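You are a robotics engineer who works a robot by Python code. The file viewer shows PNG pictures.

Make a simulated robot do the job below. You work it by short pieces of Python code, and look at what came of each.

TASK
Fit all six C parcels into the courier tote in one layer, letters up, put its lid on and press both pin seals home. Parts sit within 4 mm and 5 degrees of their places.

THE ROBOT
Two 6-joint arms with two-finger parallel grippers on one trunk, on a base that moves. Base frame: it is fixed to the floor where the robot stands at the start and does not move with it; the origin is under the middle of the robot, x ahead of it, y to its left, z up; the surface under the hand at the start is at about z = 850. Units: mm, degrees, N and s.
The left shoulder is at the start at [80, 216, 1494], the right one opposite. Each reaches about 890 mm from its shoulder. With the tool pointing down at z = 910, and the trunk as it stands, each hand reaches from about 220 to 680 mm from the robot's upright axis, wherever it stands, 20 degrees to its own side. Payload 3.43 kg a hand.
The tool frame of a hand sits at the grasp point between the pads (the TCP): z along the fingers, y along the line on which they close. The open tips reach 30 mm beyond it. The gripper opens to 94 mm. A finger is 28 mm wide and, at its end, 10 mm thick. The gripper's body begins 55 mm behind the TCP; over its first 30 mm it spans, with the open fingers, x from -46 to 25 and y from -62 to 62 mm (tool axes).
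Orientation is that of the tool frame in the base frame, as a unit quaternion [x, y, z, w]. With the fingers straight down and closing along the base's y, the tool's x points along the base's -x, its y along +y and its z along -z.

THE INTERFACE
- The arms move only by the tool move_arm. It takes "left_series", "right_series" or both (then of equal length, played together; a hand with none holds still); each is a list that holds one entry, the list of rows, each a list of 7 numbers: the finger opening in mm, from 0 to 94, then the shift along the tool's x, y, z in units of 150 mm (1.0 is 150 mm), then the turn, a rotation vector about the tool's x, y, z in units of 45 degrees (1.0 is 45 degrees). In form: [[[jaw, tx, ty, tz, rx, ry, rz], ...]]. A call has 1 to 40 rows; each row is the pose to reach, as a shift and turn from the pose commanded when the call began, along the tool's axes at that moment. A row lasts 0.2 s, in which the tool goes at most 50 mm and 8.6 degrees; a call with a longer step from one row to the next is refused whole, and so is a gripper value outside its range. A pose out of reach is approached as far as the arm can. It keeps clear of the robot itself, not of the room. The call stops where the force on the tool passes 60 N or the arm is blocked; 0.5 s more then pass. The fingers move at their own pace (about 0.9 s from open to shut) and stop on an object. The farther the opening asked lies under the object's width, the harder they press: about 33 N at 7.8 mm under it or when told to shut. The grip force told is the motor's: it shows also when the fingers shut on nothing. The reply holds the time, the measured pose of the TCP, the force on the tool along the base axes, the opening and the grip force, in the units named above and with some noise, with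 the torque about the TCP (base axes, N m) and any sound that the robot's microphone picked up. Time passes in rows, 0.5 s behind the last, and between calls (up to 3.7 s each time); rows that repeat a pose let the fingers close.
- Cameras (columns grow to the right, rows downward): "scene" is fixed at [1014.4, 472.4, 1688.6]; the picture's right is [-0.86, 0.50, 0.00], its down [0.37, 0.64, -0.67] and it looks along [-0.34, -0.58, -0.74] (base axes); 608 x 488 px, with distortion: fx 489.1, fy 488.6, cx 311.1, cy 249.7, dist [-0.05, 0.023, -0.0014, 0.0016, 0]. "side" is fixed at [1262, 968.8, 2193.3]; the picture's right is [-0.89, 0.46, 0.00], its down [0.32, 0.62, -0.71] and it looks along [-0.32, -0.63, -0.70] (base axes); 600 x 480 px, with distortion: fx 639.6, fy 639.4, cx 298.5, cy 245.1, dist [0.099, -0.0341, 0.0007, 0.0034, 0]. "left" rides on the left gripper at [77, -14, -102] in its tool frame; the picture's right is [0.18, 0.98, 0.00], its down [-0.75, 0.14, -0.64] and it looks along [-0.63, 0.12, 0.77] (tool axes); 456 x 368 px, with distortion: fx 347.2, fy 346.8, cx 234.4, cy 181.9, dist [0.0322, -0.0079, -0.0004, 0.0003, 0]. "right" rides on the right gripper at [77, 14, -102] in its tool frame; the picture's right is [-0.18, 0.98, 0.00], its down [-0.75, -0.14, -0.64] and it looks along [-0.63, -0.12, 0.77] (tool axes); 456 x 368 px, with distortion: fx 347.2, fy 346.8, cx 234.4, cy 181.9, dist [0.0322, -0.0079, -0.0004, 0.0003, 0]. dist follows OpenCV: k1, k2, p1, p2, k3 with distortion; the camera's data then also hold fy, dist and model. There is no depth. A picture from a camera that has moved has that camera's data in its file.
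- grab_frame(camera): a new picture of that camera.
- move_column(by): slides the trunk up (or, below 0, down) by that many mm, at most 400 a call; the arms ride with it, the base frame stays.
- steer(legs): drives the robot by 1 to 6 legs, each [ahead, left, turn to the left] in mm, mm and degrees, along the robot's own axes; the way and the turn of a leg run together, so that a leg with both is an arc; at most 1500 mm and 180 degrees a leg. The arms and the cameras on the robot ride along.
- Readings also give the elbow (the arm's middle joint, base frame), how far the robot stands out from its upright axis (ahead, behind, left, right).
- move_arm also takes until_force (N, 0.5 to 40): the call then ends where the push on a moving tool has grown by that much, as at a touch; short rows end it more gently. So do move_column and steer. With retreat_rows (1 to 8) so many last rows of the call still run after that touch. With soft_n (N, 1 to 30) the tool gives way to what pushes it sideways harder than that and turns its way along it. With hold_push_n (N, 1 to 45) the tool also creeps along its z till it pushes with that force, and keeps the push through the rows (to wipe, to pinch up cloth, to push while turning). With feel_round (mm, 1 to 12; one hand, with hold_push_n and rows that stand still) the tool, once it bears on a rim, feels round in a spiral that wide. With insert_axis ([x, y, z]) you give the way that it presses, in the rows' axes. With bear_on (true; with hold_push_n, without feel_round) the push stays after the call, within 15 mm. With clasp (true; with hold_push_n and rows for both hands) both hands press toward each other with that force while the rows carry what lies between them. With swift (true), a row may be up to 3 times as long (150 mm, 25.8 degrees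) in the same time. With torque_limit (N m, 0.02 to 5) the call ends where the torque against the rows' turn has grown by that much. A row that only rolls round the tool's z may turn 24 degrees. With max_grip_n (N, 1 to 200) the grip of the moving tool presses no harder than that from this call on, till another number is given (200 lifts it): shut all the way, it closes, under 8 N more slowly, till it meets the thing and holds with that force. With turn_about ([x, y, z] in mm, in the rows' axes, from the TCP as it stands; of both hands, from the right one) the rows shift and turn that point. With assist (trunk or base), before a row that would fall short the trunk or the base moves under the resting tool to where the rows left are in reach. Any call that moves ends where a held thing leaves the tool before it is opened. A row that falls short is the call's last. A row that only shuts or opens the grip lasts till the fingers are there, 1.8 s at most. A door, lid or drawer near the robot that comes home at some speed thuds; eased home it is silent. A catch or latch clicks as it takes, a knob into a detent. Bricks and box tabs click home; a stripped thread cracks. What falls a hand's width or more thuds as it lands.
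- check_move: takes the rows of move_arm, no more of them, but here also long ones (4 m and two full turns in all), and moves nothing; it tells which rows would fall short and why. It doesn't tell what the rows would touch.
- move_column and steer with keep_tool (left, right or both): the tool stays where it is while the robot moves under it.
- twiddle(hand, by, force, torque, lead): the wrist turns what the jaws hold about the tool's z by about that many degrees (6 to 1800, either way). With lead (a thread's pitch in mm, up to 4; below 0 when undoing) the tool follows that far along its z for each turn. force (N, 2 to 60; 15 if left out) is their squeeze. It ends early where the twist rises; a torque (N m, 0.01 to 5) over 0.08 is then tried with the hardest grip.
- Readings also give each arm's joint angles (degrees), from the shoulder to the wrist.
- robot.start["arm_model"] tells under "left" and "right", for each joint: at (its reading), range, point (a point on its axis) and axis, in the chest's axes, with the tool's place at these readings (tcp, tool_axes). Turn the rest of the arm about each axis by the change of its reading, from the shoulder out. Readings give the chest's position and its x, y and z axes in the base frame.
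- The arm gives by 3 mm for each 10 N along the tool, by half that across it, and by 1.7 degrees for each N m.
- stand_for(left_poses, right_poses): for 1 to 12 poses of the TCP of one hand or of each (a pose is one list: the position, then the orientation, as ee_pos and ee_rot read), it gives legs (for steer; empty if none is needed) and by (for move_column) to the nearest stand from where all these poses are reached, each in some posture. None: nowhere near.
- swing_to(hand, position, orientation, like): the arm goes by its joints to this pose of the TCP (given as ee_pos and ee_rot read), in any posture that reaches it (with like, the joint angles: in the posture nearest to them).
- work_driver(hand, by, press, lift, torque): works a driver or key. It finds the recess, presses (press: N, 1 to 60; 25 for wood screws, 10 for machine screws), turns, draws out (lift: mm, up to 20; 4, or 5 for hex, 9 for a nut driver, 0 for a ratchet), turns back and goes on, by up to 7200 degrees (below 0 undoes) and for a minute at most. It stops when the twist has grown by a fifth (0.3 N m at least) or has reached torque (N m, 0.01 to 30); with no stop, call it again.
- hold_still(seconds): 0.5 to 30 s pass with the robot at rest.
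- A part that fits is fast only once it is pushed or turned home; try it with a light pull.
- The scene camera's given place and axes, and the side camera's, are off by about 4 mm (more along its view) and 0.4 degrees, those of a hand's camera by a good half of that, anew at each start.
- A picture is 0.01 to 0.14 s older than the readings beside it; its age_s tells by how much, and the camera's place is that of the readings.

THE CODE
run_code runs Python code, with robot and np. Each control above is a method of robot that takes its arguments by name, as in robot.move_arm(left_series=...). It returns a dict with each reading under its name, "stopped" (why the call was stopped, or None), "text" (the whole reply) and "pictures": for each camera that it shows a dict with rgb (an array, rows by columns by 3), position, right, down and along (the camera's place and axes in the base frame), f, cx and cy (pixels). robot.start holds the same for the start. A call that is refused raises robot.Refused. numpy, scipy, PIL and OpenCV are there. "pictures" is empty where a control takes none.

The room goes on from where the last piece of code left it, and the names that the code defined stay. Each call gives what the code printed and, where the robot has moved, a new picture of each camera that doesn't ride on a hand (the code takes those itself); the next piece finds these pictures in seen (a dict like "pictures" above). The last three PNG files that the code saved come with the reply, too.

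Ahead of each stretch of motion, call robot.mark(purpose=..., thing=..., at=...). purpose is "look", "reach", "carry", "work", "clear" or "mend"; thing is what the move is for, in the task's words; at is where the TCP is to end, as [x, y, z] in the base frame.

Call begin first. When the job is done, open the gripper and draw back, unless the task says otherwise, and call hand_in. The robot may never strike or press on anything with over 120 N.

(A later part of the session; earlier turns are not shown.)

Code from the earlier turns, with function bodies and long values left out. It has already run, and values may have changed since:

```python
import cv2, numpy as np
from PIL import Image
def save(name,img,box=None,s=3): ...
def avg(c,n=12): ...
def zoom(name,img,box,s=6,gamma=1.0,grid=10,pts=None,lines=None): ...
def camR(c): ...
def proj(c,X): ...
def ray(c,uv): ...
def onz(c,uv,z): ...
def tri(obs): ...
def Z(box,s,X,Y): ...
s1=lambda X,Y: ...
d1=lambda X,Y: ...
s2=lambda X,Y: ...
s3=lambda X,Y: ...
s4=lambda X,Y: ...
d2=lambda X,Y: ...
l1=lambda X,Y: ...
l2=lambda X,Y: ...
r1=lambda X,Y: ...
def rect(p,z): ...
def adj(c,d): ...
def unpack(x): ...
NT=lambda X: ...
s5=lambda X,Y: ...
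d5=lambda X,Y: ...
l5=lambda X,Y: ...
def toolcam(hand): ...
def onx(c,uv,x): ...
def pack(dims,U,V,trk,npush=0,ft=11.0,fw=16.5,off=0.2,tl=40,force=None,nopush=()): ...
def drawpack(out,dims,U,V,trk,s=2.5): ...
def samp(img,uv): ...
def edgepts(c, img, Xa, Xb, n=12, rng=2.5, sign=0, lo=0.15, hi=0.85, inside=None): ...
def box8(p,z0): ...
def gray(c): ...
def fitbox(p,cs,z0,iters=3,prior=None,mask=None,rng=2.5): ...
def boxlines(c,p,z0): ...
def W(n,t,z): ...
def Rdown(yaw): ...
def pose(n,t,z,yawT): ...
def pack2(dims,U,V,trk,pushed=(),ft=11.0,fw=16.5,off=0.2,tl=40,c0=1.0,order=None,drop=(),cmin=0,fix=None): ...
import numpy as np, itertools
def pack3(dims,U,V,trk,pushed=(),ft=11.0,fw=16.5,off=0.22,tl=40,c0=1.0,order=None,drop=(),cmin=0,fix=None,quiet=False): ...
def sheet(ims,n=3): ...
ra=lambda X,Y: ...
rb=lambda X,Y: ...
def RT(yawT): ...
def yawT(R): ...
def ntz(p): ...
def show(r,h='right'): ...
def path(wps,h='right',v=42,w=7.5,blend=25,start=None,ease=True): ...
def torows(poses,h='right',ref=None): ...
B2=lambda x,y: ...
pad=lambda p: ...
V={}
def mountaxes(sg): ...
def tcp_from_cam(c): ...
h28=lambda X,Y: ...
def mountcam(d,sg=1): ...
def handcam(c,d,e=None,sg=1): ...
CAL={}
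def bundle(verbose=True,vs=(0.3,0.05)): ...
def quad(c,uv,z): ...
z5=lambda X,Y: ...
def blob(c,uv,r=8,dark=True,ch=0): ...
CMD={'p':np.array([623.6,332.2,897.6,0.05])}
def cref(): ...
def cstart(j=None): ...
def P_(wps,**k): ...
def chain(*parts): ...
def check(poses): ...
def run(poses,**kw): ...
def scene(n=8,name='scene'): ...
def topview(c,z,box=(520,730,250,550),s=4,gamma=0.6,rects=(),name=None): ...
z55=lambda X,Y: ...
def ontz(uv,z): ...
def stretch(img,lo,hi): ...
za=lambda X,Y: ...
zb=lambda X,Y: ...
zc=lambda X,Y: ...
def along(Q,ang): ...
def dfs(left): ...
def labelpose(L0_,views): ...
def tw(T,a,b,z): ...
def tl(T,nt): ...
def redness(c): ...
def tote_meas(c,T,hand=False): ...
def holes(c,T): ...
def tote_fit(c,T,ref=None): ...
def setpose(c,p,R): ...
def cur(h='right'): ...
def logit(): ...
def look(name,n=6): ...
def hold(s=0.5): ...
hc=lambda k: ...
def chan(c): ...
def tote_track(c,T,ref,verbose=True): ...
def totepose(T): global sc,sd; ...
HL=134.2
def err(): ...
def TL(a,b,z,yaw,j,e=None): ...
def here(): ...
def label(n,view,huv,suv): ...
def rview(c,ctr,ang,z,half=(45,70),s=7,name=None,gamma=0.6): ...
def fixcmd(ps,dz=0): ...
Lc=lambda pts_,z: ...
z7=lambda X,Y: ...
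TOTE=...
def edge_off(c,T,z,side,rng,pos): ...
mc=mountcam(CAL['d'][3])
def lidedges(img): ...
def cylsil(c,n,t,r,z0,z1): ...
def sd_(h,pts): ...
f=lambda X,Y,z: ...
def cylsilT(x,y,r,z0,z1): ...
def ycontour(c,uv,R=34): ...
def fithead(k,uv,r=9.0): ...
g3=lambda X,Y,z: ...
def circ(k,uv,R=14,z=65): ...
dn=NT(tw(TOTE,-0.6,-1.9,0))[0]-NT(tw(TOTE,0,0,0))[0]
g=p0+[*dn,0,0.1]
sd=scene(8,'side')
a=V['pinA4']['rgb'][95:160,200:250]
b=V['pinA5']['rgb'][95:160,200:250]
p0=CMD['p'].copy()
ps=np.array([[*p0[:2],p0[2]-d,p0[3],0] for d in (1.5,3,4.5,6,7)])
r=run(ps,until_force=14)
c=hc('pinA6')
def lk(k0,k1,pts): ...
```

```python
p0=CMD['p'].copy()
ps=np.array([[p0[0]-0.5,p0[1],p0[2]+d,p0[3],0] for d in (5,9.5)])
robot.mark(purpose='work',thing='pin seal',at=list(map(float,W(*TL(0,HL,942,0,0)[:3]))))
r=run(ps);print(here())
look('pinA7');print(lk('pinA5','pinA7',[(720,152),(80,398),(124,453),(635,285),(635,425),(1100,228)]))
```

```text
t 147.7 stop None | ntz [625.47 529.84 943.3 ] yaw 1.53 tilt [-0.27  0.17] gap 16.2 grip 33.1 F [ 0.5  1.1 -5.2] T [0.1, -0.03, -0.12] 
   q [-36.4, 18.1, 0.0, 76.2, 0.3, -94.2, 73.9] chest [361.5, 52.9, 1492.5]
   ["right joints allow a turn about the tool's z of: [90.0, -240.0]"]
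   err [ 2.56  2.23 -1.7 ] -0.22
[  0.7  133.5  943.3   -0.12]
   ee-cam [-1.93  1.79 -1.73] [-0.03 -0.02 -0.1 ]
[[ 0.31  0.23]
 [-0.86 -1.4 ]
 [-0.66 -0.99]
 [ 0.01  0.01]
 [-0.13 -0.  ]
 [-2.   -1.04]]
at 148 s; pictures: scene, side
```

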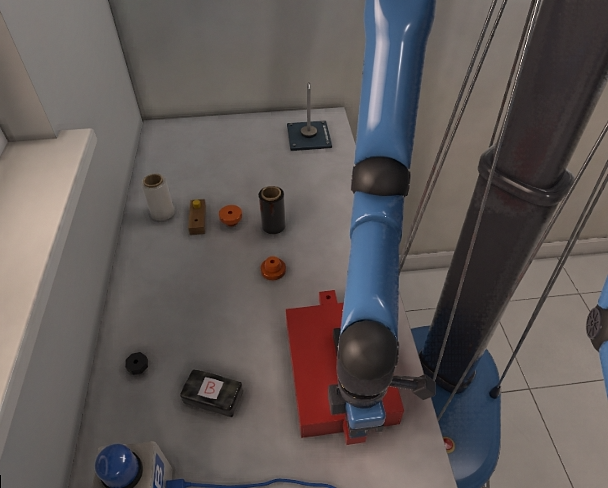

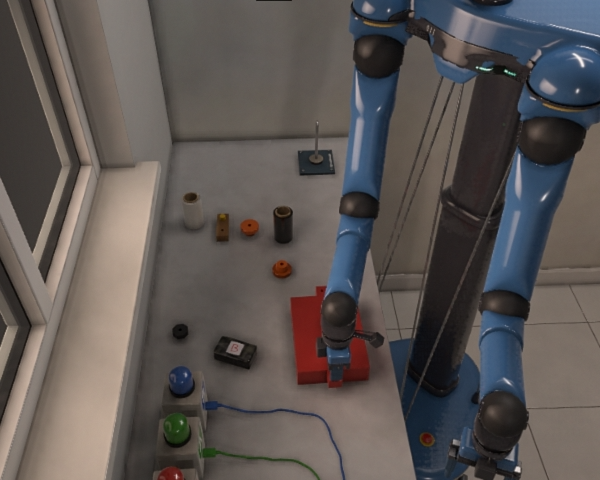

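```python
p0=CMD['p'].copy();z0=p0[2]-3.2
psA=np.array([[*p0[:2],z0,p0[3],0],[*p0[:2],z0,p0[3],34],[*p0[:2],z0+0.5,p0[3],34]])
G1=(908.7,-76.5,910.5)
ps=chain(('r',psA),('p',[(p0[0],p0[1],988,p0[3],34),(790,270,995,1,34),(905,-10,985,0,34),(G1[0],G1[1],960,0,34),(*G1,0,34)],dict(blend=[20,120,60,20],v=44)))
print(np.round(ps,1))
if check(ps):
    robot.mark(purpose='reach',thing='pin seal',at=list(map(float,W(*G1))))
    r=run(ps)
    sc=scene();sd=scene(8,'side');look('pinB');c=hc('pinB')
    zoom('a.png',c['rgb'],(0,0,456,280),2.8,0.7,grid=20)
    zoom('b.png',sc['rgb'],(270,280,420,455),6,0.6,grid=20)
```

```text
[[622.9 527.6 941.8   1.7   0. ]
 [622.9 527.6 941.8   1.7  34. ]
 [622.9 527.6 942.3   1.7  34. ]
 [622.9 527.6 965.8   1.7  34. ]
 [638.2 504.1 988.6   1.7  34. ]
 [661.4 468.2 989.6   1.6  34. ]
 [684.7 432.3 990.6   1.5  34. ]
 [708.  396.4 991.6   1.4  34. ]
 [731.2 360.4 992.5   1.3  34. ]
 [753.6 323.9 993.2   1.2  34. ]
 [774.7 286.7 993.4   1.   34. ]
 [794.6 248.8 993.1   0.9  34. ]
 [813.2 210.3 992.5   0.8  34. ]
 [830.4 171.1 991.4   0.6  34. ]
 [846.8 131.6 990.1   0.5  34. ]
 [863.1  92.  988.6   0.4  34. ]
 [879.3  52.5 987.2   0.2  34. ]
 [894.5  12.5 984.6   0.1  34. ]
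 [905.1 -28.2 977.3   0.   34. ]
 [908.2 -67.5 961.4   0.   34. ]
 [908.7 -76.5 925.5   0.   34. ]
 [908.7 -76.5 910.5   0.   34. ]]
22 every row is in reach
t 152.9 stop None | ntz [908.95 -76.29 909.4 ] yaw 0.25 tilt [-0.07  0.34] gap 33.8 grip 0.0 F [-0.44  0.24  0.6 ] T [-0.03, -0.01, 0.06] 
   q [60.0, 12.0, 0.0, 78.8, 0.3, -91.0, -21.1] chest [361.5, 52.6, 1492.6]
   ["right joints allow a turn about the tool's z of: [190.0, -150.0]"]
   err [ 0.25  0.21 -1.1 ] 0.25
   ee-cam [ 0.02 -0.05 -0.4 ] [-0.08 -0.03 -0.13]
at 153 s; pictures: scene, side, a.png, b.png
```

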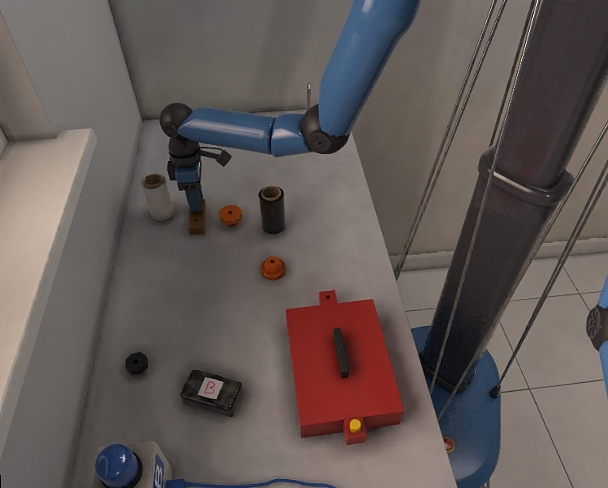

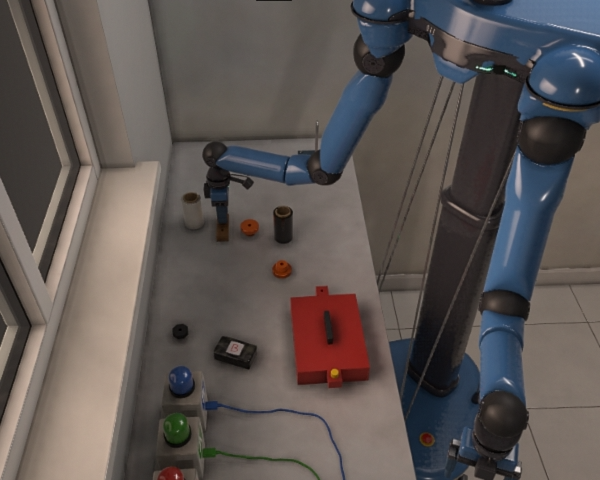

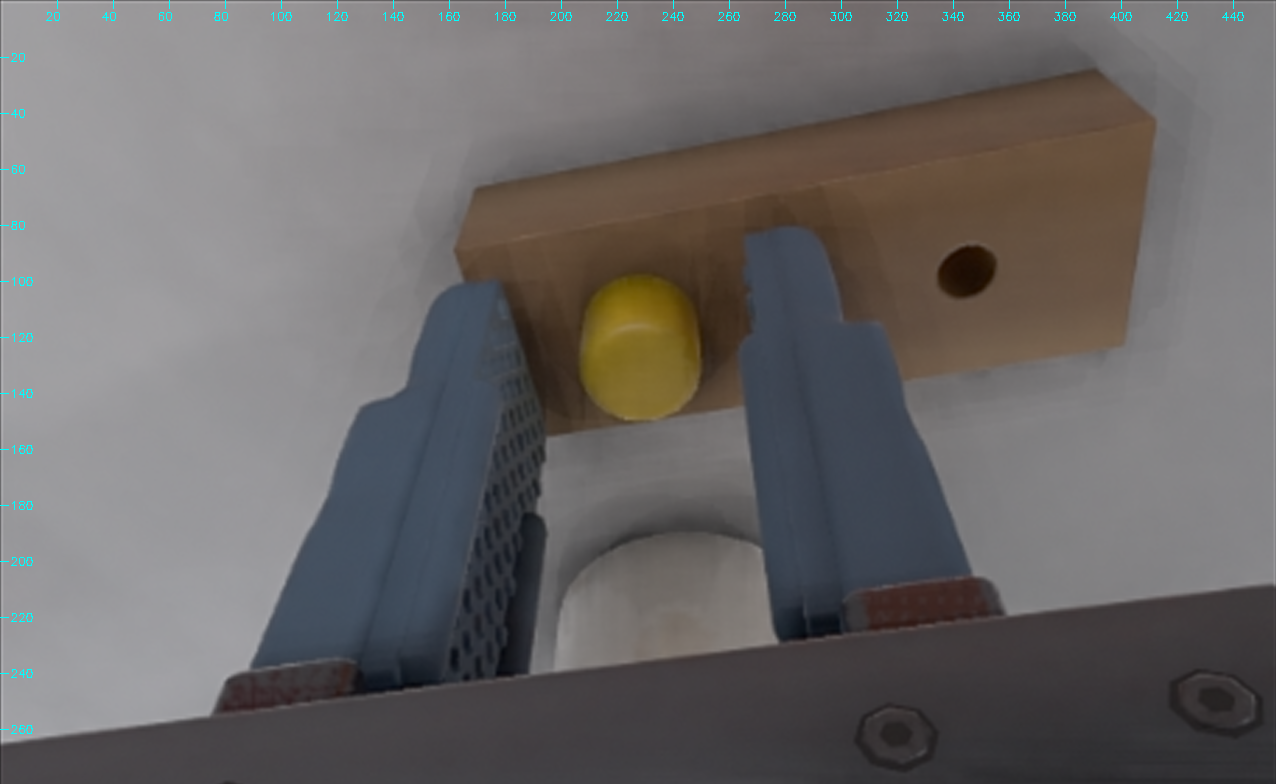

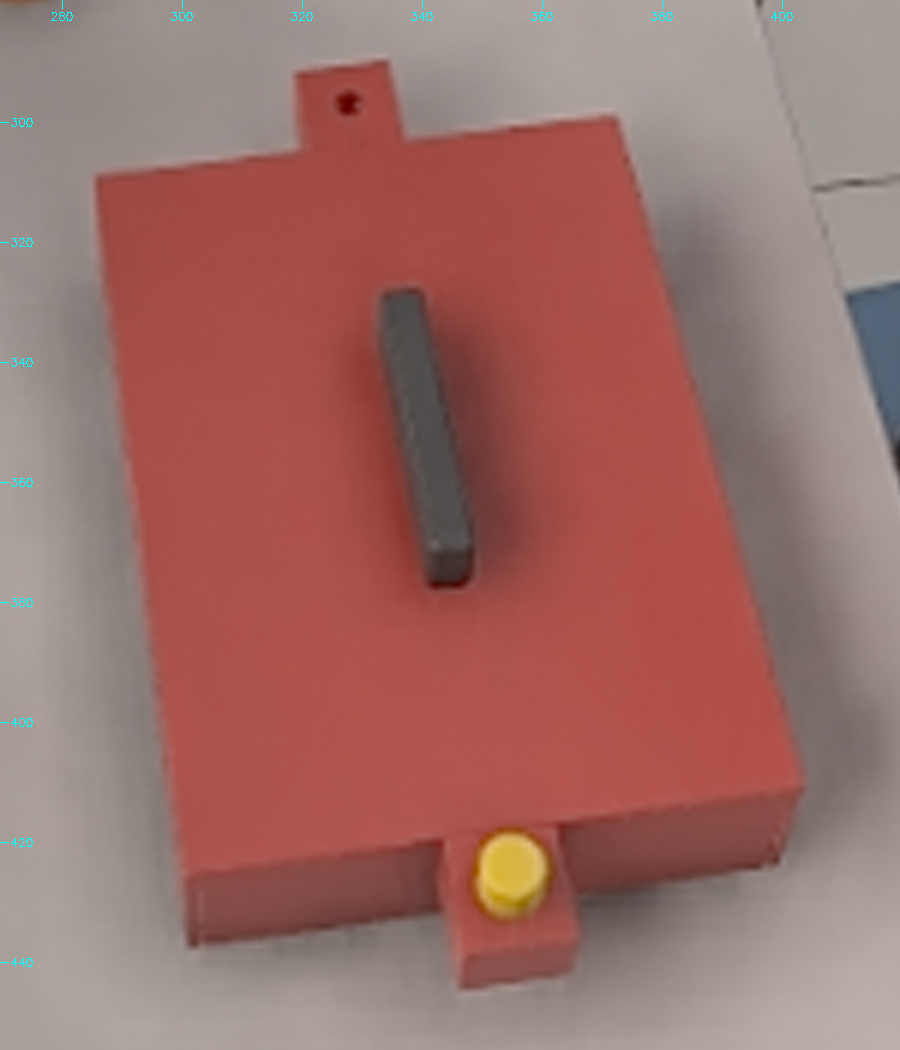

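```python
for z in (33,34,35,36): print(z,g3(455,250,z),g3(1157,119,z),g3(1125,346,z),g3(967,271,z))
print(fithead('pinB',h28(640,348),8.68))
for nm,cc in (('scene',sc),('side',sd)):
    uv=proj(cc,tw(TOTE,0,-HL,906))[0];u2,ar=blob(cc,uv,5);u2,ar=blob(cc,u2,5);print(nm,'hole',tl(TOTE,NT(onz(cc,u2,906))),ar)
    print(nm,'a-',edge_off(cc,TOTE,906,'a-',range(-100,101,40),86.9))
```

```text
33 [ 17.8 -23.8  33. ] [18.3 73.6 33. ] [-16.7  73.8  33. ] [ 0.8 49.5 33. ]
34 [ 17.4 -24.1  34. ] [17.8 74.  34. ] [-17.4  74.3  34. ] [ 0.2 49.8 34. ]
35 [ 17.  -24.4  35. ] [17.4 74.5 35. ] [-18.1  74.7  35. ] [-0.3 50.  35. ]
36 [ 16.5 -24.7  36. ] [17.  74.9 36. ] [-18.8  75.1  36. ] [-0.9 50.3 36. ]
(array([-0.41,  0.26, 34.85, 21.84]), np.float64(0.29))
scene hole [[   0.22 -135.37]] 12.128056032773888
scene a- [(-100, -87.27), (-60, -87.23), (-20, -87.11), (20, -86.73), (60, -86.44), (100, -86.74)]
side hole [[  -0.25 -136.35]] 5.949579831932773
side a- [(-100, -86.75), (-60, -86.96), (-20, -87.29), (20, -87.02), (60, -86.28), (100, -86.29)]
at 153 s; pictures: none, as the robot has not moved
```

```python
p0=CMD['p'].copy();g=p0+[0.2,0.2,-1.5,0]
ps=np.array([[*g,28],[*g,0],[*g,0]])
robot.mark(purpose='reach',thing='pin seal',at=list(map(float,W(*g[:3]))))
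r=run(ps);look('pinB2');c=hc('pinB2')
zoom('a.png',c['rgb'],(0,0,456,280),2.8,0.7,grid=20)
print(lk('pinB','pinB2',[(475,188),(455,250),(1157,119),(1125,346),(967,271),(640,277),(640,418)]))
```

```text
t 154.0 stop None | ntz [909.18 -75.09 906.4 ] yaw 0.25 tilt [-0.07  0.34] gap 16.1 grip 33.0 F [-0.41 -0.07 -0.7 ] T [0.01, 0.0, 0.05] 
   q [59.8, 12.1, 0.0, 78.2, 0.2, -90.5, -20.9] chest [361.3, 52.4, 1492.6]
   ["right joints allow a turn about the tool's z of: [190.0, -150.0]"]
   err [ 0.28  1.21 -2.6 ] 0.25
   ee-cam [-0.59  1.24 -0.13] [-0.06 -0.05 -0.19]
[[-2.5   1.78]
 [-1.59  5.59]
 [ 1.03  1.64]
 [ 0.2   2.01]
 [-0.28  2.11]
 [-6.05  2.63]
 [69.87 13.26]]
at 154 s; pictures: scene, side, a.png
```

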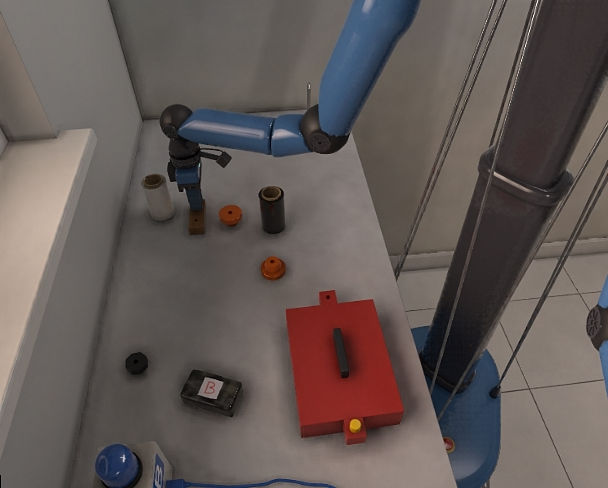

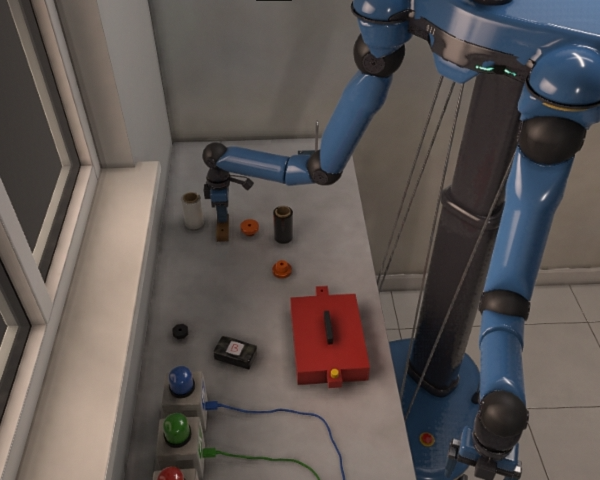

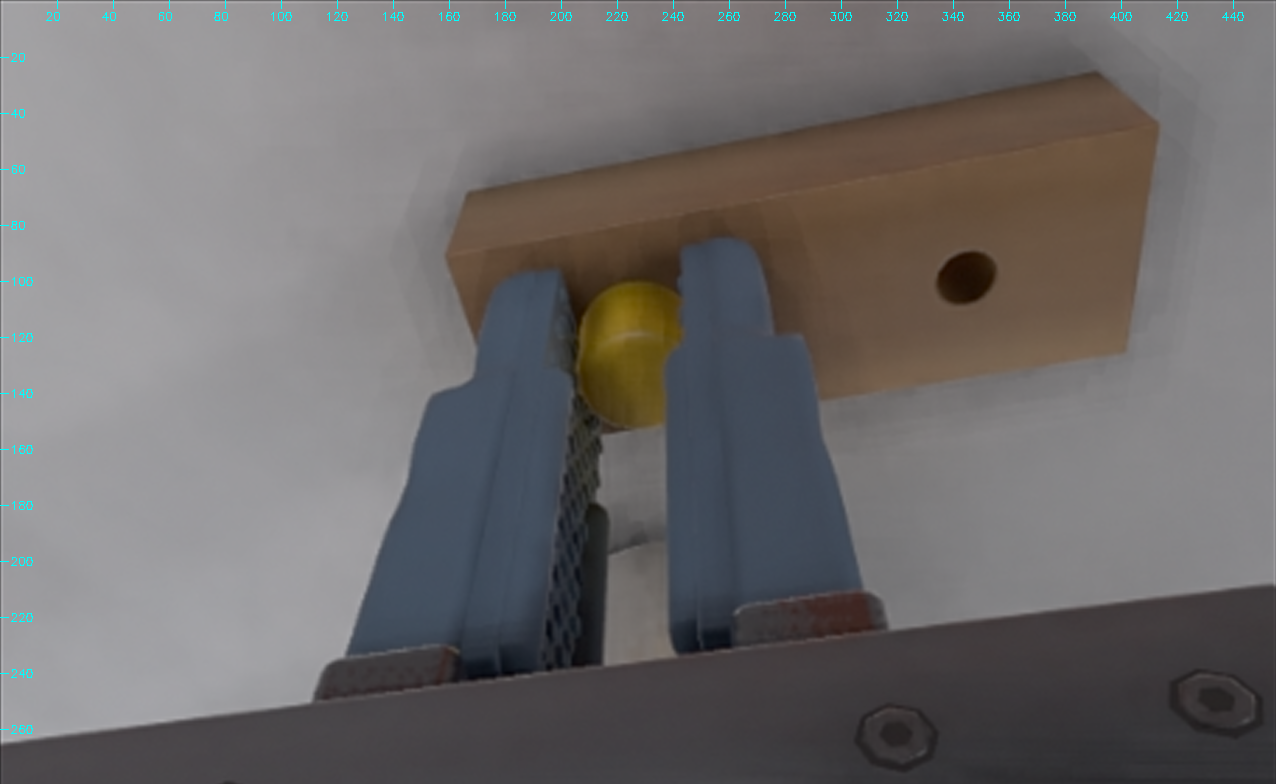

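```python
for z in (32,33,34): print(z,g3(447,256,z),g3(1160,124,z),g3(1126,351,z),g3(966,277,z))
p0=CMD['p'].copy();e=np.array([1.0,1.5,-0.5,0]);hv=TL(0,-135,971,0,0,e)
ps=chain(('r',[[*p0[:2],p0[2]+6,0,0],[*p0[:2],p0[2]+18,0,0]]),('p',[(p0[0],p0[1],990,0,0),(800,150,995,1,0),(hv[0],hv[1],988,hv[3],0),hv],dict(blend=[35,100,12],v=42)))
print(np.round(ps,1))
if check(ps):
    robot.mark(purpose='carry',thing='pin seal',at=list(map(float,W(*hv[:3]))))
    r=run(ps);print(here())
    sc=scene();sd=scene(8,'side');look('pinB3');c=hc('pinB3')
    zoom('a.png',c['rgb'],(0,0,456,280),2.8,0.7,grid=20)
    zoom('b.png',c['rgb'],(200,65,260,125),16,0.6,grid=5)
```

```text
32 [ 17.5 -25.   32. ] [17.9 73.7 32. ] [-17.   73.7  32. ] [ 0.4 49.2 32. ]
33 [ 17.1 -25.3  33. ] [17.5 74.1 33. ] [-17.7  74.1  33. ] [-0.2 49.4 33. ]
34 [ 16.7 -25.6  34. ] [17.1 74.5 34. ] [-18.4  74.5  34. ] [-0.7 49.7 34. ]
[[908.9 -76.3 915.    0.    0. ]
 [908.9 -76.3 927.    0.    0. ]
 [908.9 -76.3 949.    0.    0. ]
 [903.6 -65.3 984.8   0.    0. ]
 [886.7 -30.2 991.    0.2   0. ]
 [869.4   5.7 991.8   0.4   0. ]
 [852.1  41.7 992.6   0.5   0. ]
 [834.2  77.4 993.3   0.7   0. ]
 [813.1 111.3 993.7   0.8   0. ]
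 [788.5 142.7 993.6   1.    0. ]
 [760.2 170.8 993.    1.1   0. ]
 [729.  195.7 992.    1.3   0. ]
 [695.9 217.9 990.7   1.4   0. ]
 [662.5 239.7 989.3   1.5   0. ]
 [633.1 258.9 985.    1.6   0. ]
 [631.5 259.9 971.5   1.6   0. ]]
16 every row is in reach
t 157.6 stop None | ntz [632.78 259.85 971.8 ] yaw 1.64 tilt [-0.41  0.26] gap 16.1 grip 32.4 F [ 0.12 -0.27 -0.3 ] T [0.01, 0.0, 0.0] 
   q [-16.6, -20.9, 0.0, 124.0, 0.4, -103.2, 54.1] chest [361.4, 52.5, 1492.6]
   ["right joints allow a turn about the tool's z of: [110.0, -220.0]"]
   err [ 1.29 -0.08  0.3 ] -0.01
[   0.25 -136.59  971.8    -0.01]
   ee-cam [-0.34 -1.02  1.65] [-0.06  0.11 -0.05]
at 158 s; pictures: scene, side, a.png, b.png
```

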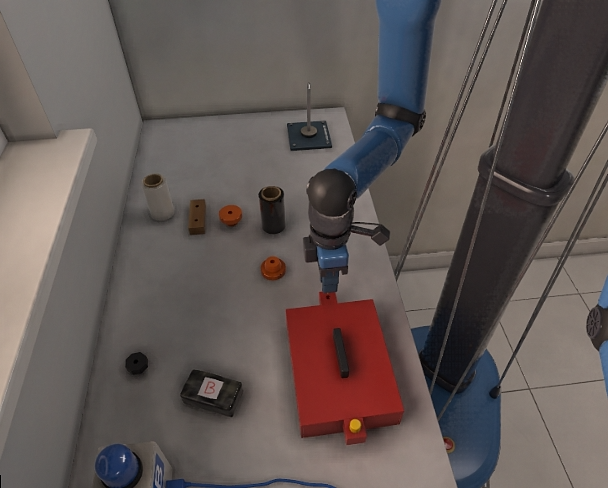

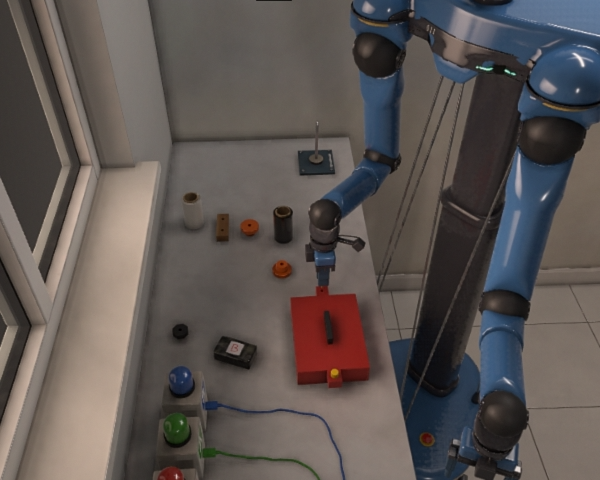

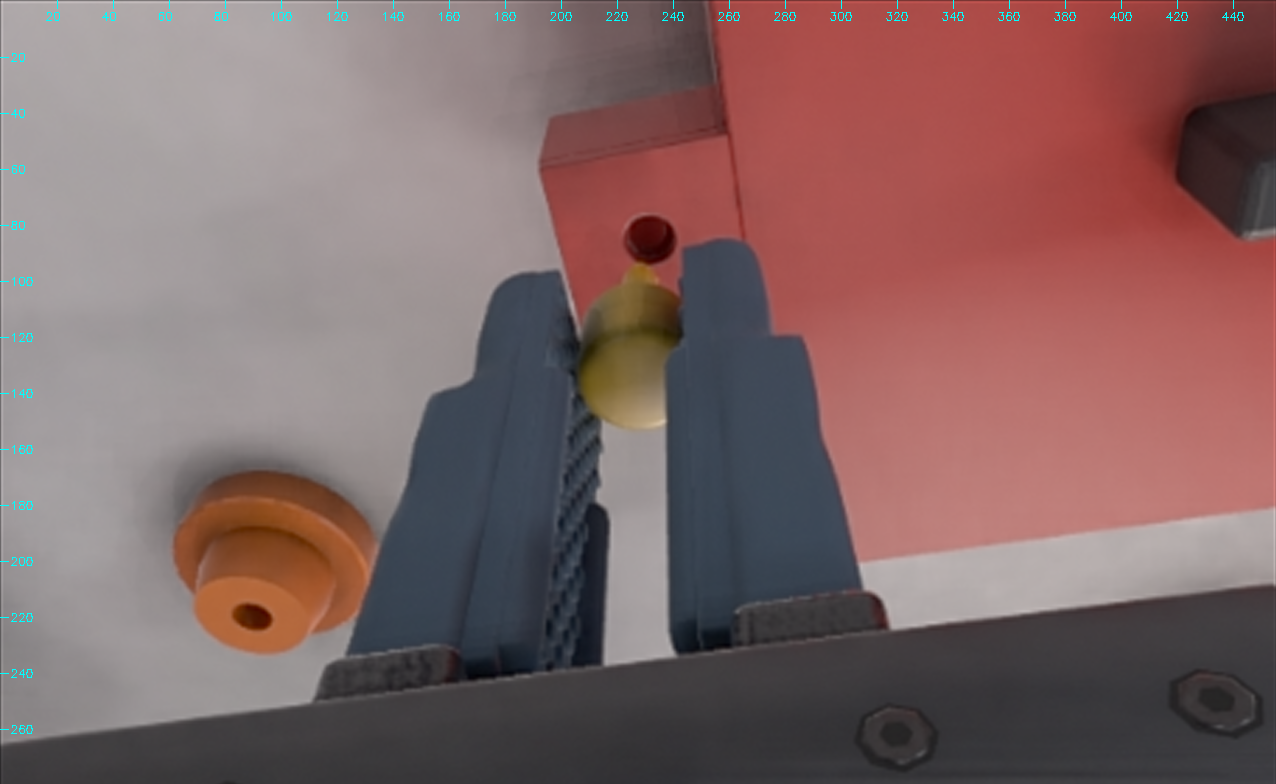

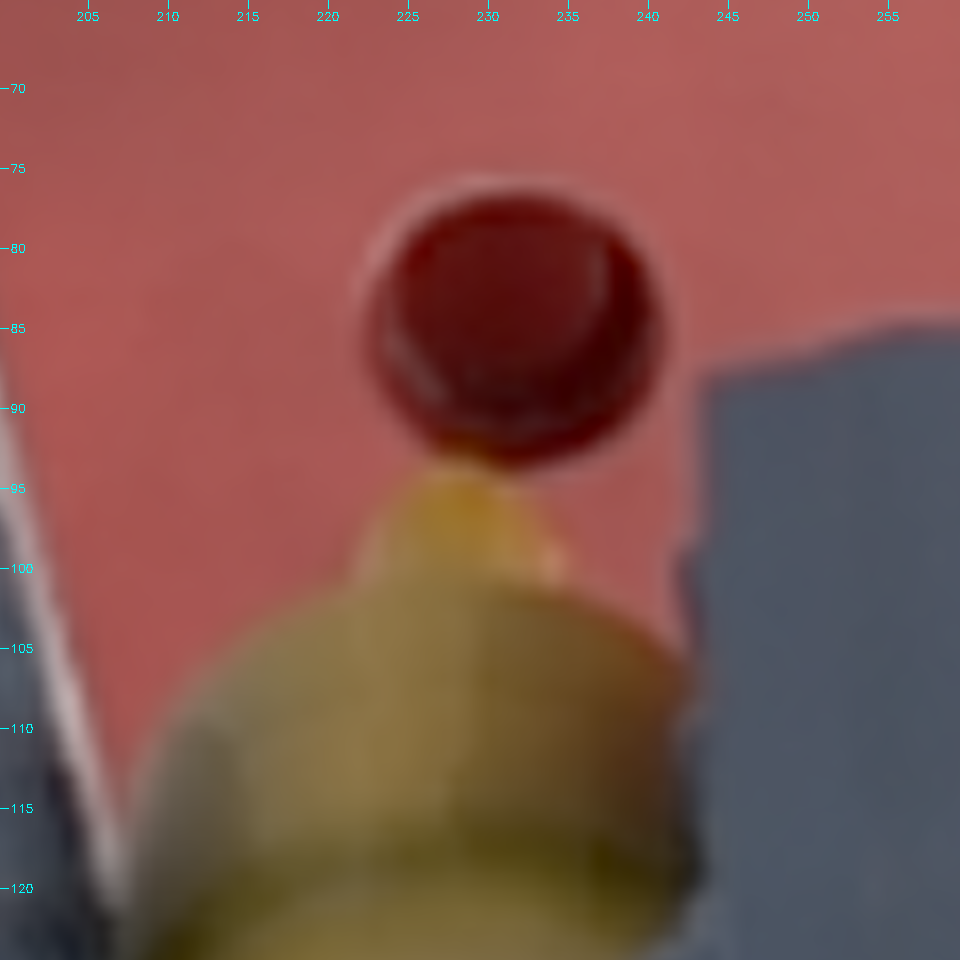

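```python
for z in (64,65,66): print(z,circ('pinB3',h28(650,238),z=z),'ear',g3(540,170,z),g3(729,133,z),'handle foot',g3(1186,112,z),g3(1177,178,z))
for z in (51,54): print('tip',z,np.ravel(onz(mc,np.array([228.5,97.5]),z)).round(2))
print('tote hole',np.ravel(onz(mc,np.array([230.6,82.3]),69)).round(2))
zoom('a.png',c['rgb'],(180,10,280,90),12,0.6,grid=10)
```

```text
64 [0.35 1.55 4.65] ear [ 16.  -14.5  64. ] [16.3 18.  64. ] handle foot [ 5.6 91.3 64. ] [-5.5 91.6 64. ]
65 [-0.1   1.45  4.68] ear [ 15.7 -14.7  65. ] [16. 18. 65.] handle foot [ 5.2 91.7 65. ] [-5.9 92.1 65. ]
66 [-0.54  1.36  4.71] ear [ 15.3 -14.8  66. ] [15.6 18.  66. ] handle foot [ 4.8 92.2 66. ] [-6.4 92.5 66. ]
tip 51 [ 0.51  0.11 51.  ]
tip 54 [-0.94 -0.22 54.  ]
tote hole [-0.14  0.82 69.  ]
at 158 s; pictures: a.png
```

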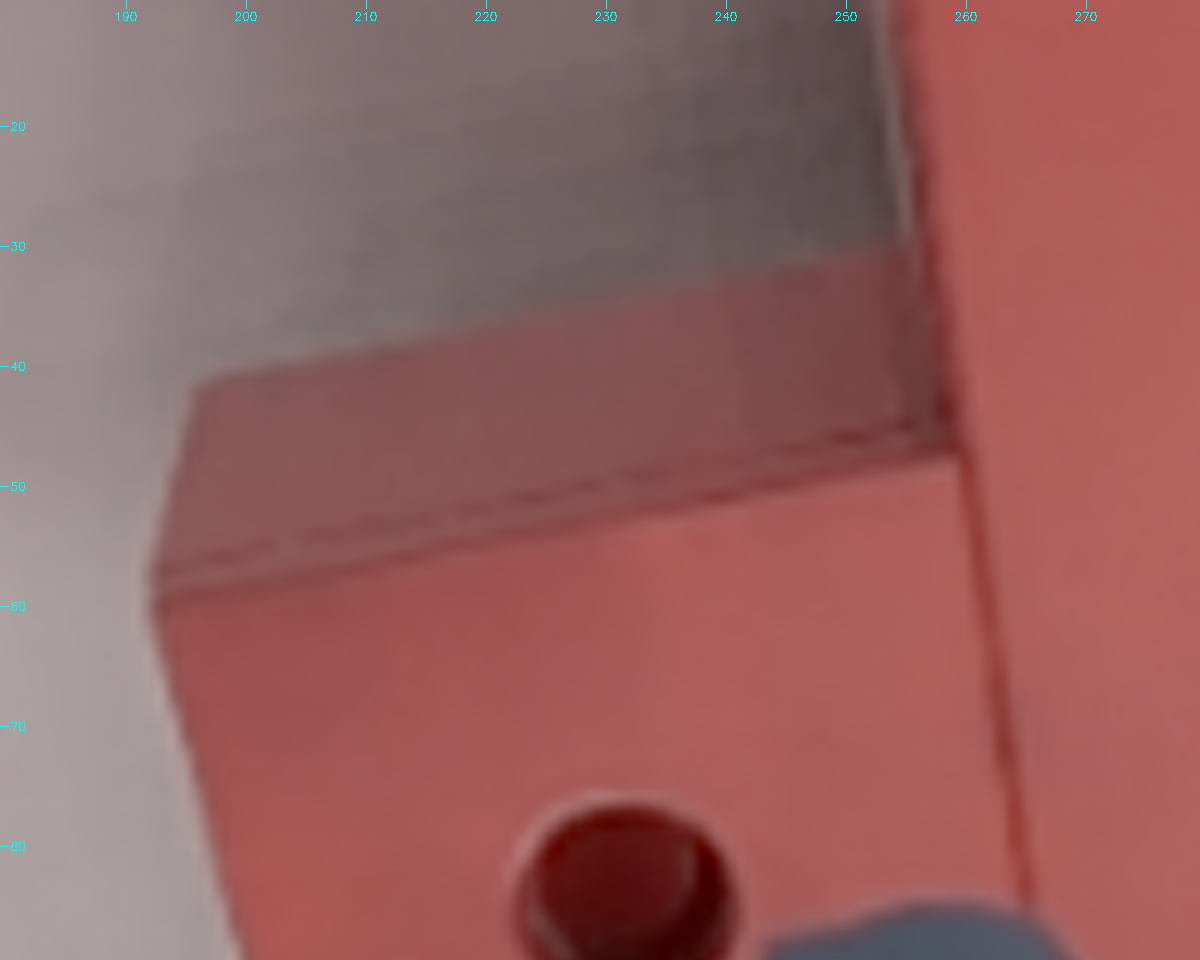

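```python
p0=CMD['p'].copy();dn=NT(tw(TOTE,-0.7,1.1,0))[0]-NT(tw(TOTE,0,0,0))[0];g=p0+[*dn,0,0]
ps=np.array([[*g[:2],p0[2]-d,g[3],0] for d in (3.5,8,12,16,20,24,27.5,30.5,33,35,37,38.5)])
robot.mark(purpose='work',thing='pin seal',at=list(map(float,W(*TL(0,-135,940,0,0)[:3]))))
r=run(ps,until_force=15);print(here())
sc=scene();sd=scene(8,'side');look('pinB4');c=hc('pinB4')
zoom('a.png',c['rgb'],(0,0,456,280),2.8,0.7,grid=20)
```

```text
t 160.4 stop stopped in row 12 (right hand): the force on the tool changed by as much as was asked; the commanded pose now lies on the row's line, as far along as the tool got | ntz [630.49 261.57 941.4 ] yaw 1.64 tilt [-0.03  0.11] gap 16.1 grip 33.1 F [ 0.64 -0.7   1.3 ] T [0.04, 0.0, -0.01] 
   q [-17.1, -21.2, 0.0, 118.5, 0.2, -97.1, 54.5] chest [361.4, 50.4, 1494.2]
   ["right joints allow a turn about the tool's z of: [110.0, -220.0]", 'heard: snap', "stopped in row 12 (right hand): the force on the tool changed by as much as was asked; the commanded pose now lies on the row's line, as far along as the tool got"]
[  -1.99 -134.81  941.4    -0.01]
   ee-cam [ 1.2  -0.61 -0.52] [ 0.17  0.06 -0.09]
at 160 s; pictures: scene, side, a.png
```

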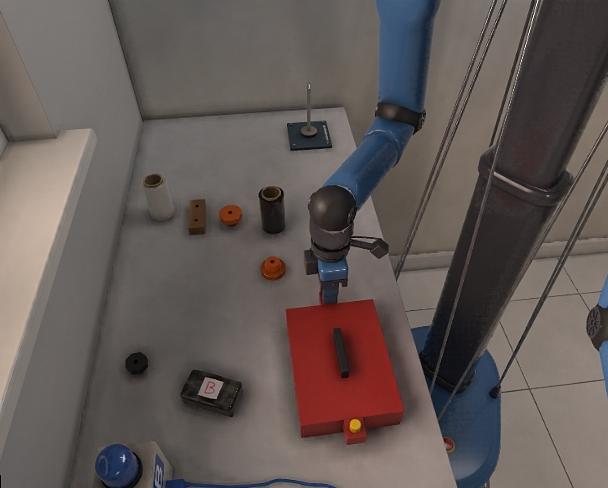

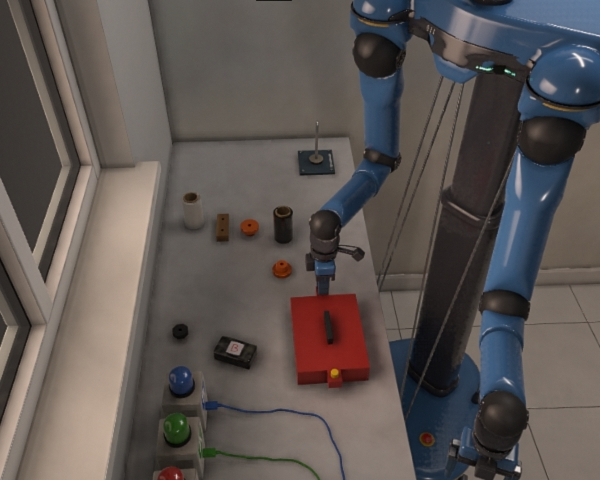

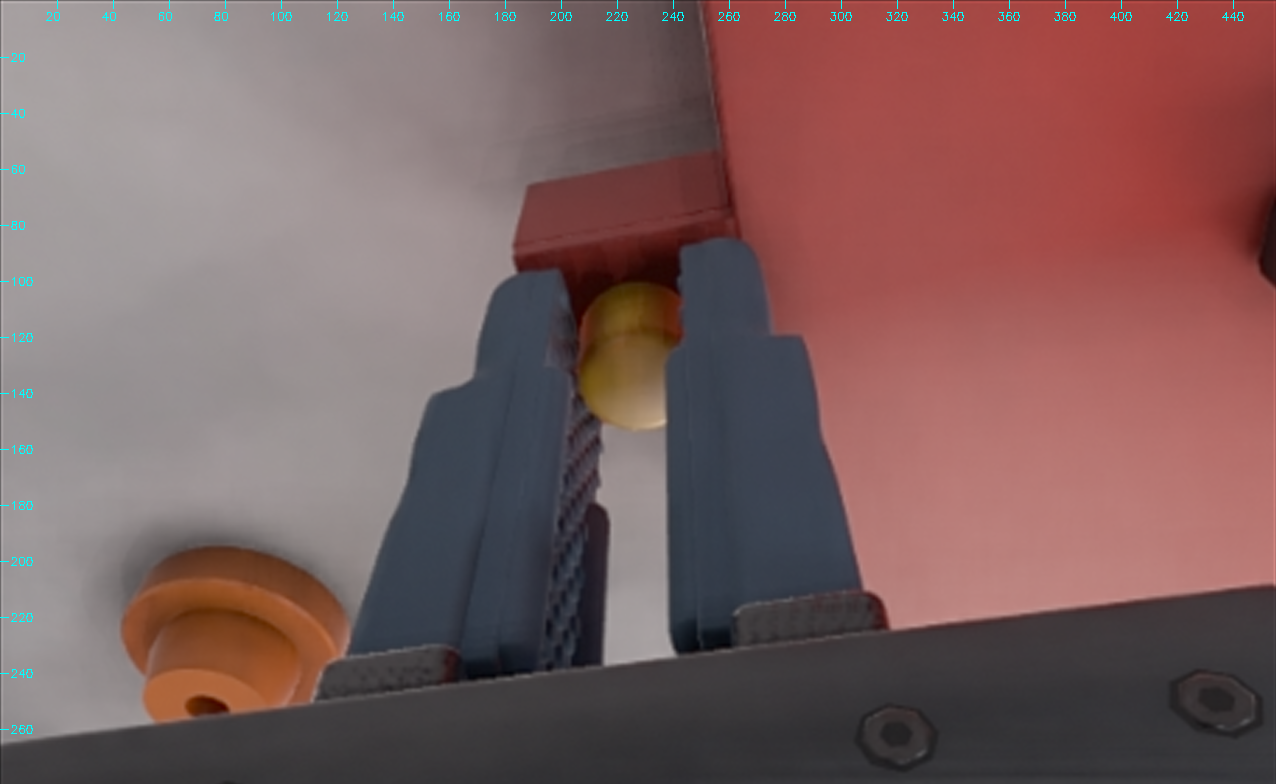

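```python
fixcmd(ps,0.0);p0=CMD['p'].copy()
psA=np.array([[*p0,36],[*p0[:2],p0[2]+1,p0[3],36]])
fin=(665,195,1015,p0[3],80)
ps=chain(('r',psA),('p',[(p0[0],p0[1],985,p0[3],44),fin],dict(blend=[22],v=38)))
if check(ps):
    robot.mark(purpose='clear',thing='pin seal',at=list(map(float,W(*fin[:3]))))
    r=run(ps)
    sc=scene(16);sd=scene(16,'side');look('fin');c=hc('fin')
    zoom('a.png',c['rgb'],(0,0,456,280),2.8,0.7,grid=20)
    zoom('b.png',sc['rgb'],(270,275,420,455),6,0.6,grid=20)
    S_=CAL['C']['S']
    Image.fromarray(np.clip(np.hstack([S_['rgb'],sc['rgb']]),0,255).astype(np.uint8)).resize((1824,732),Image.BICUBIC).save('c.png')
```

```text
7 every row is in reach
t 162.7 stop None | ntz [ 666.82  197.6  1012.8 ] yaw 1.75 tilt [-0.19  0.31] gap 79.9 grip 0.0 F [-0.88 -0.72 -0.2 ] T [-0.02, 0.0, -0.01] 
   q [2.1, -23.8, 0.0, 133.4, 0.3, -109.6, 35.3] chest [361.2, 52.2, 1494.0]
   ["right joints allow a turn about the tool's z of: [130.0, -200.0]"]
   err [ 1.82  2.6  -2.2 ] 0.11
   ee-cam [-0.76  0.9   0.25] [-0.1   0.1  -0.14]
at 163 s; pictures: scene, side, a.png, b.png, c.png
```

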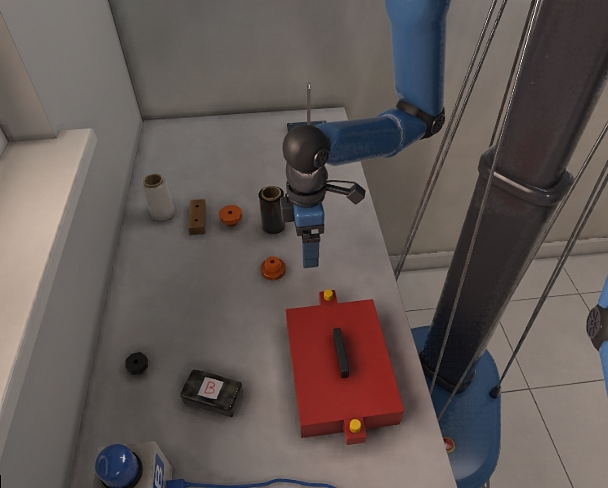

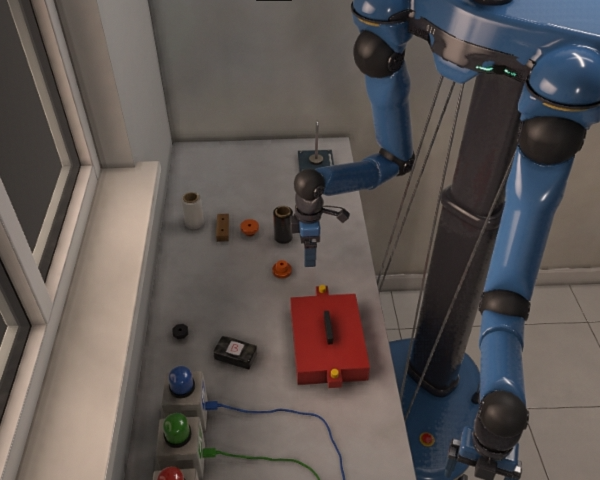

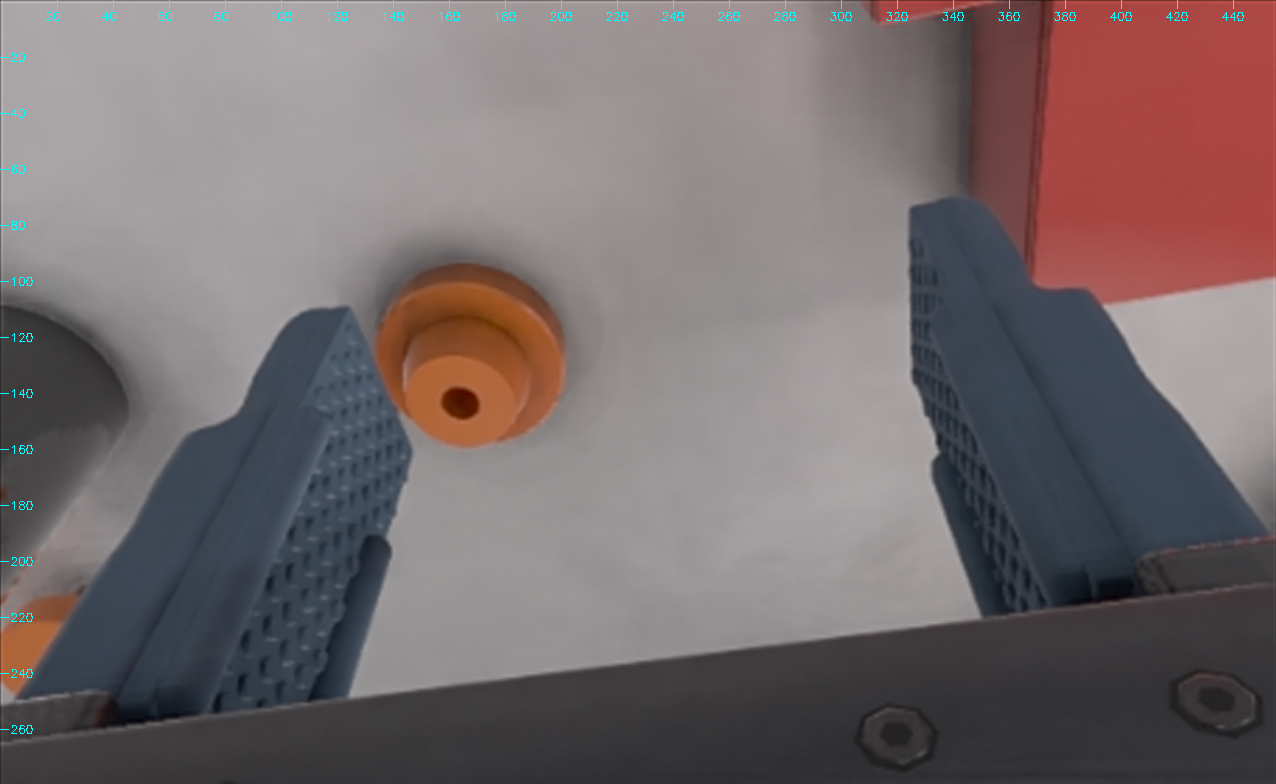

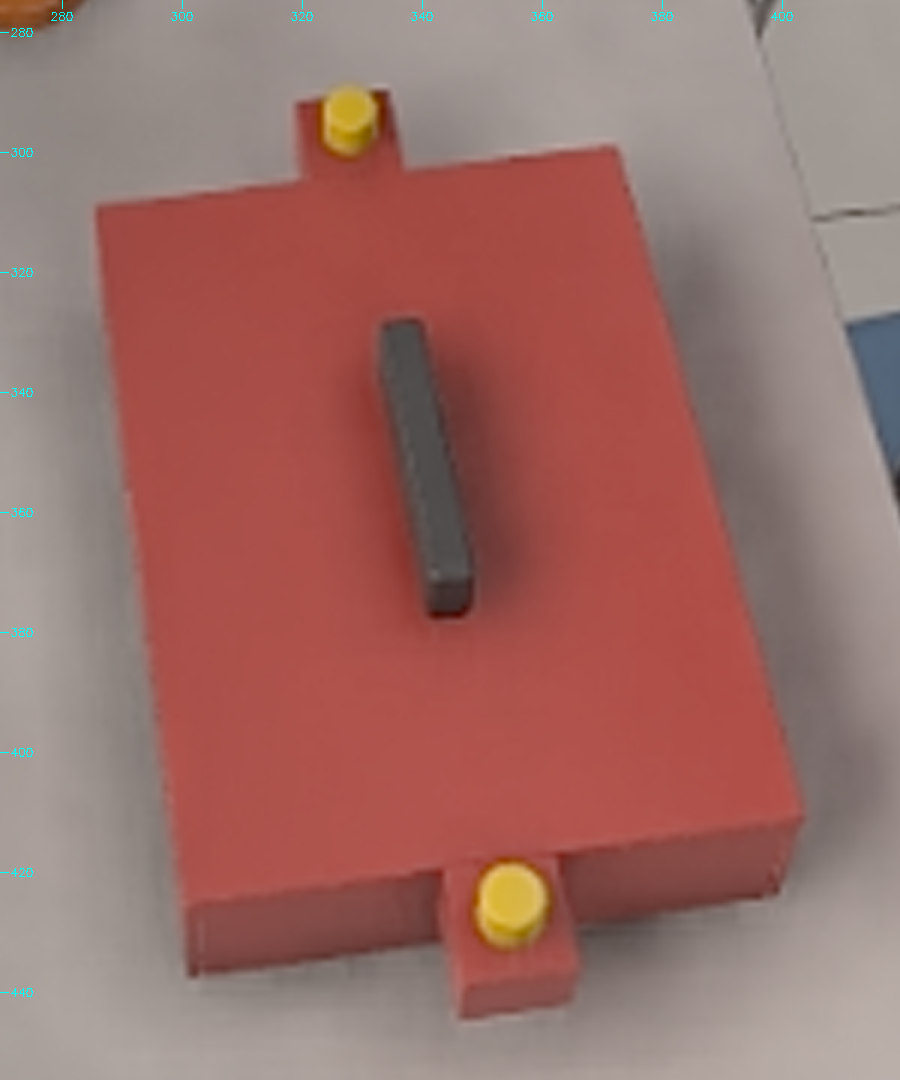

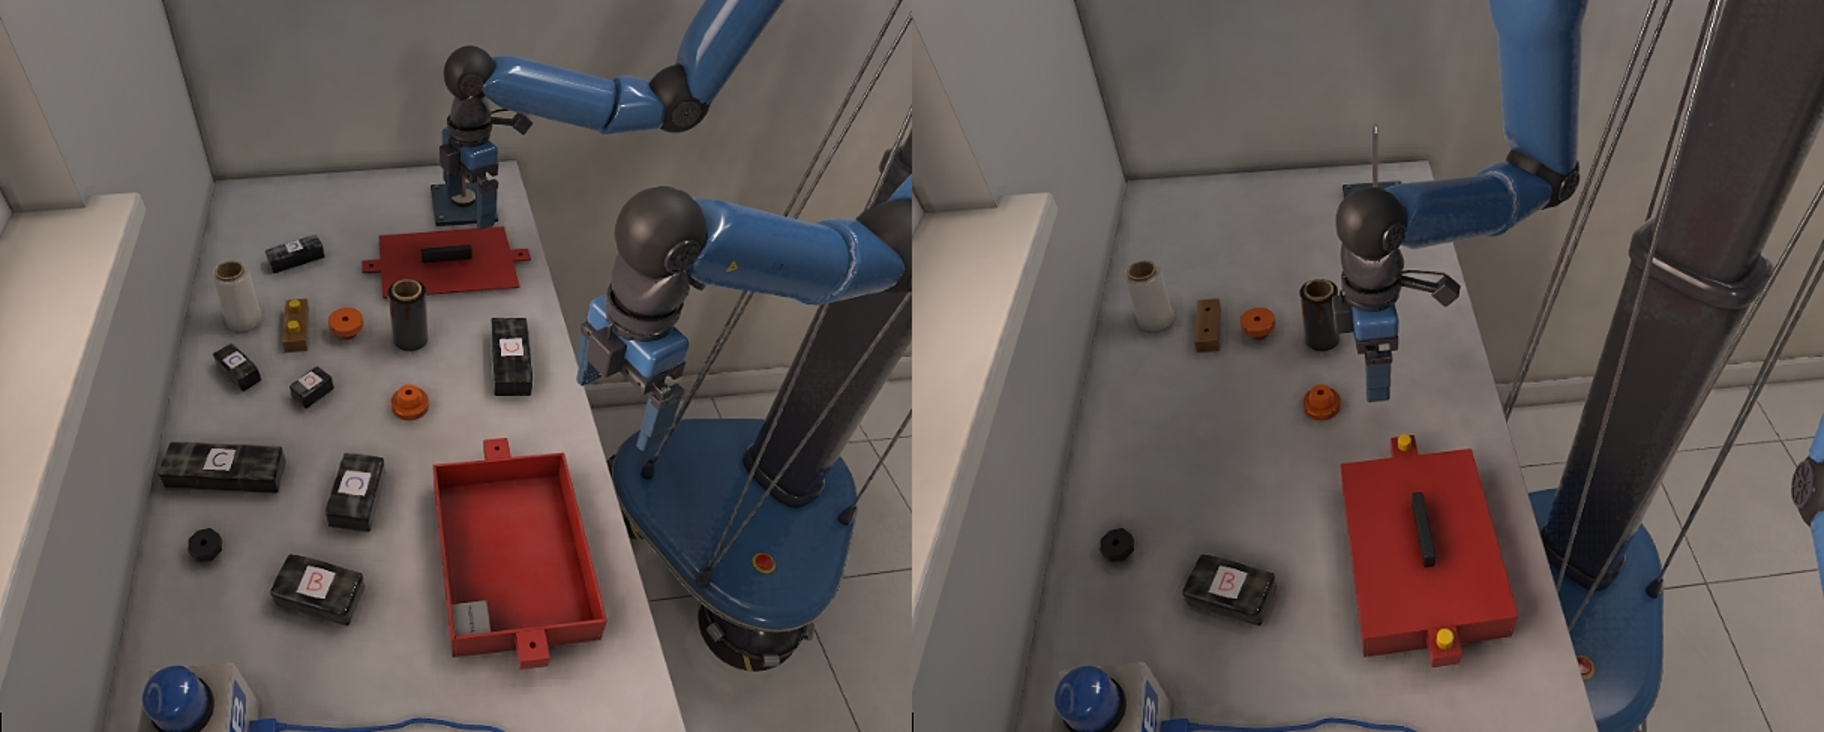

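```python
ims=[]
for cc in (sc,):
    for (a,b) in ((0.0,-135.2),(1.0,133.6)):
        uv=proj(cc,tw(TOTE,a,b,913))[0];x0,y0=int(uv[0])-14,int(uv[1])-14;s=22
        im=cv2.resize(np.clip(255*(np.clip(cc['rgb'][y0:y0+28,x0:x0+28],0,255)/255)**0.7,0,255).astype(np.uint8),None,fx=s,fy=s,interpolation=cv2.INTER_CUBIC)
        th=np.radians(np.arange(0,360,6))
        for z in (906.3,919.8):
            q=(proj(cc,tw(TOTE,a+8.7*np.cos(th),b+8.7*np.sin(th),z))-[x0,y0]+.5)*s
            cv2.polylines(im,[q.astype(np.int32)],True,(0,255,255),1)
        ims.append(im)
Image.fromarray(np.hstack(ims)).save('a.png')
```

```text
at 163 s; pictures: a.png
```

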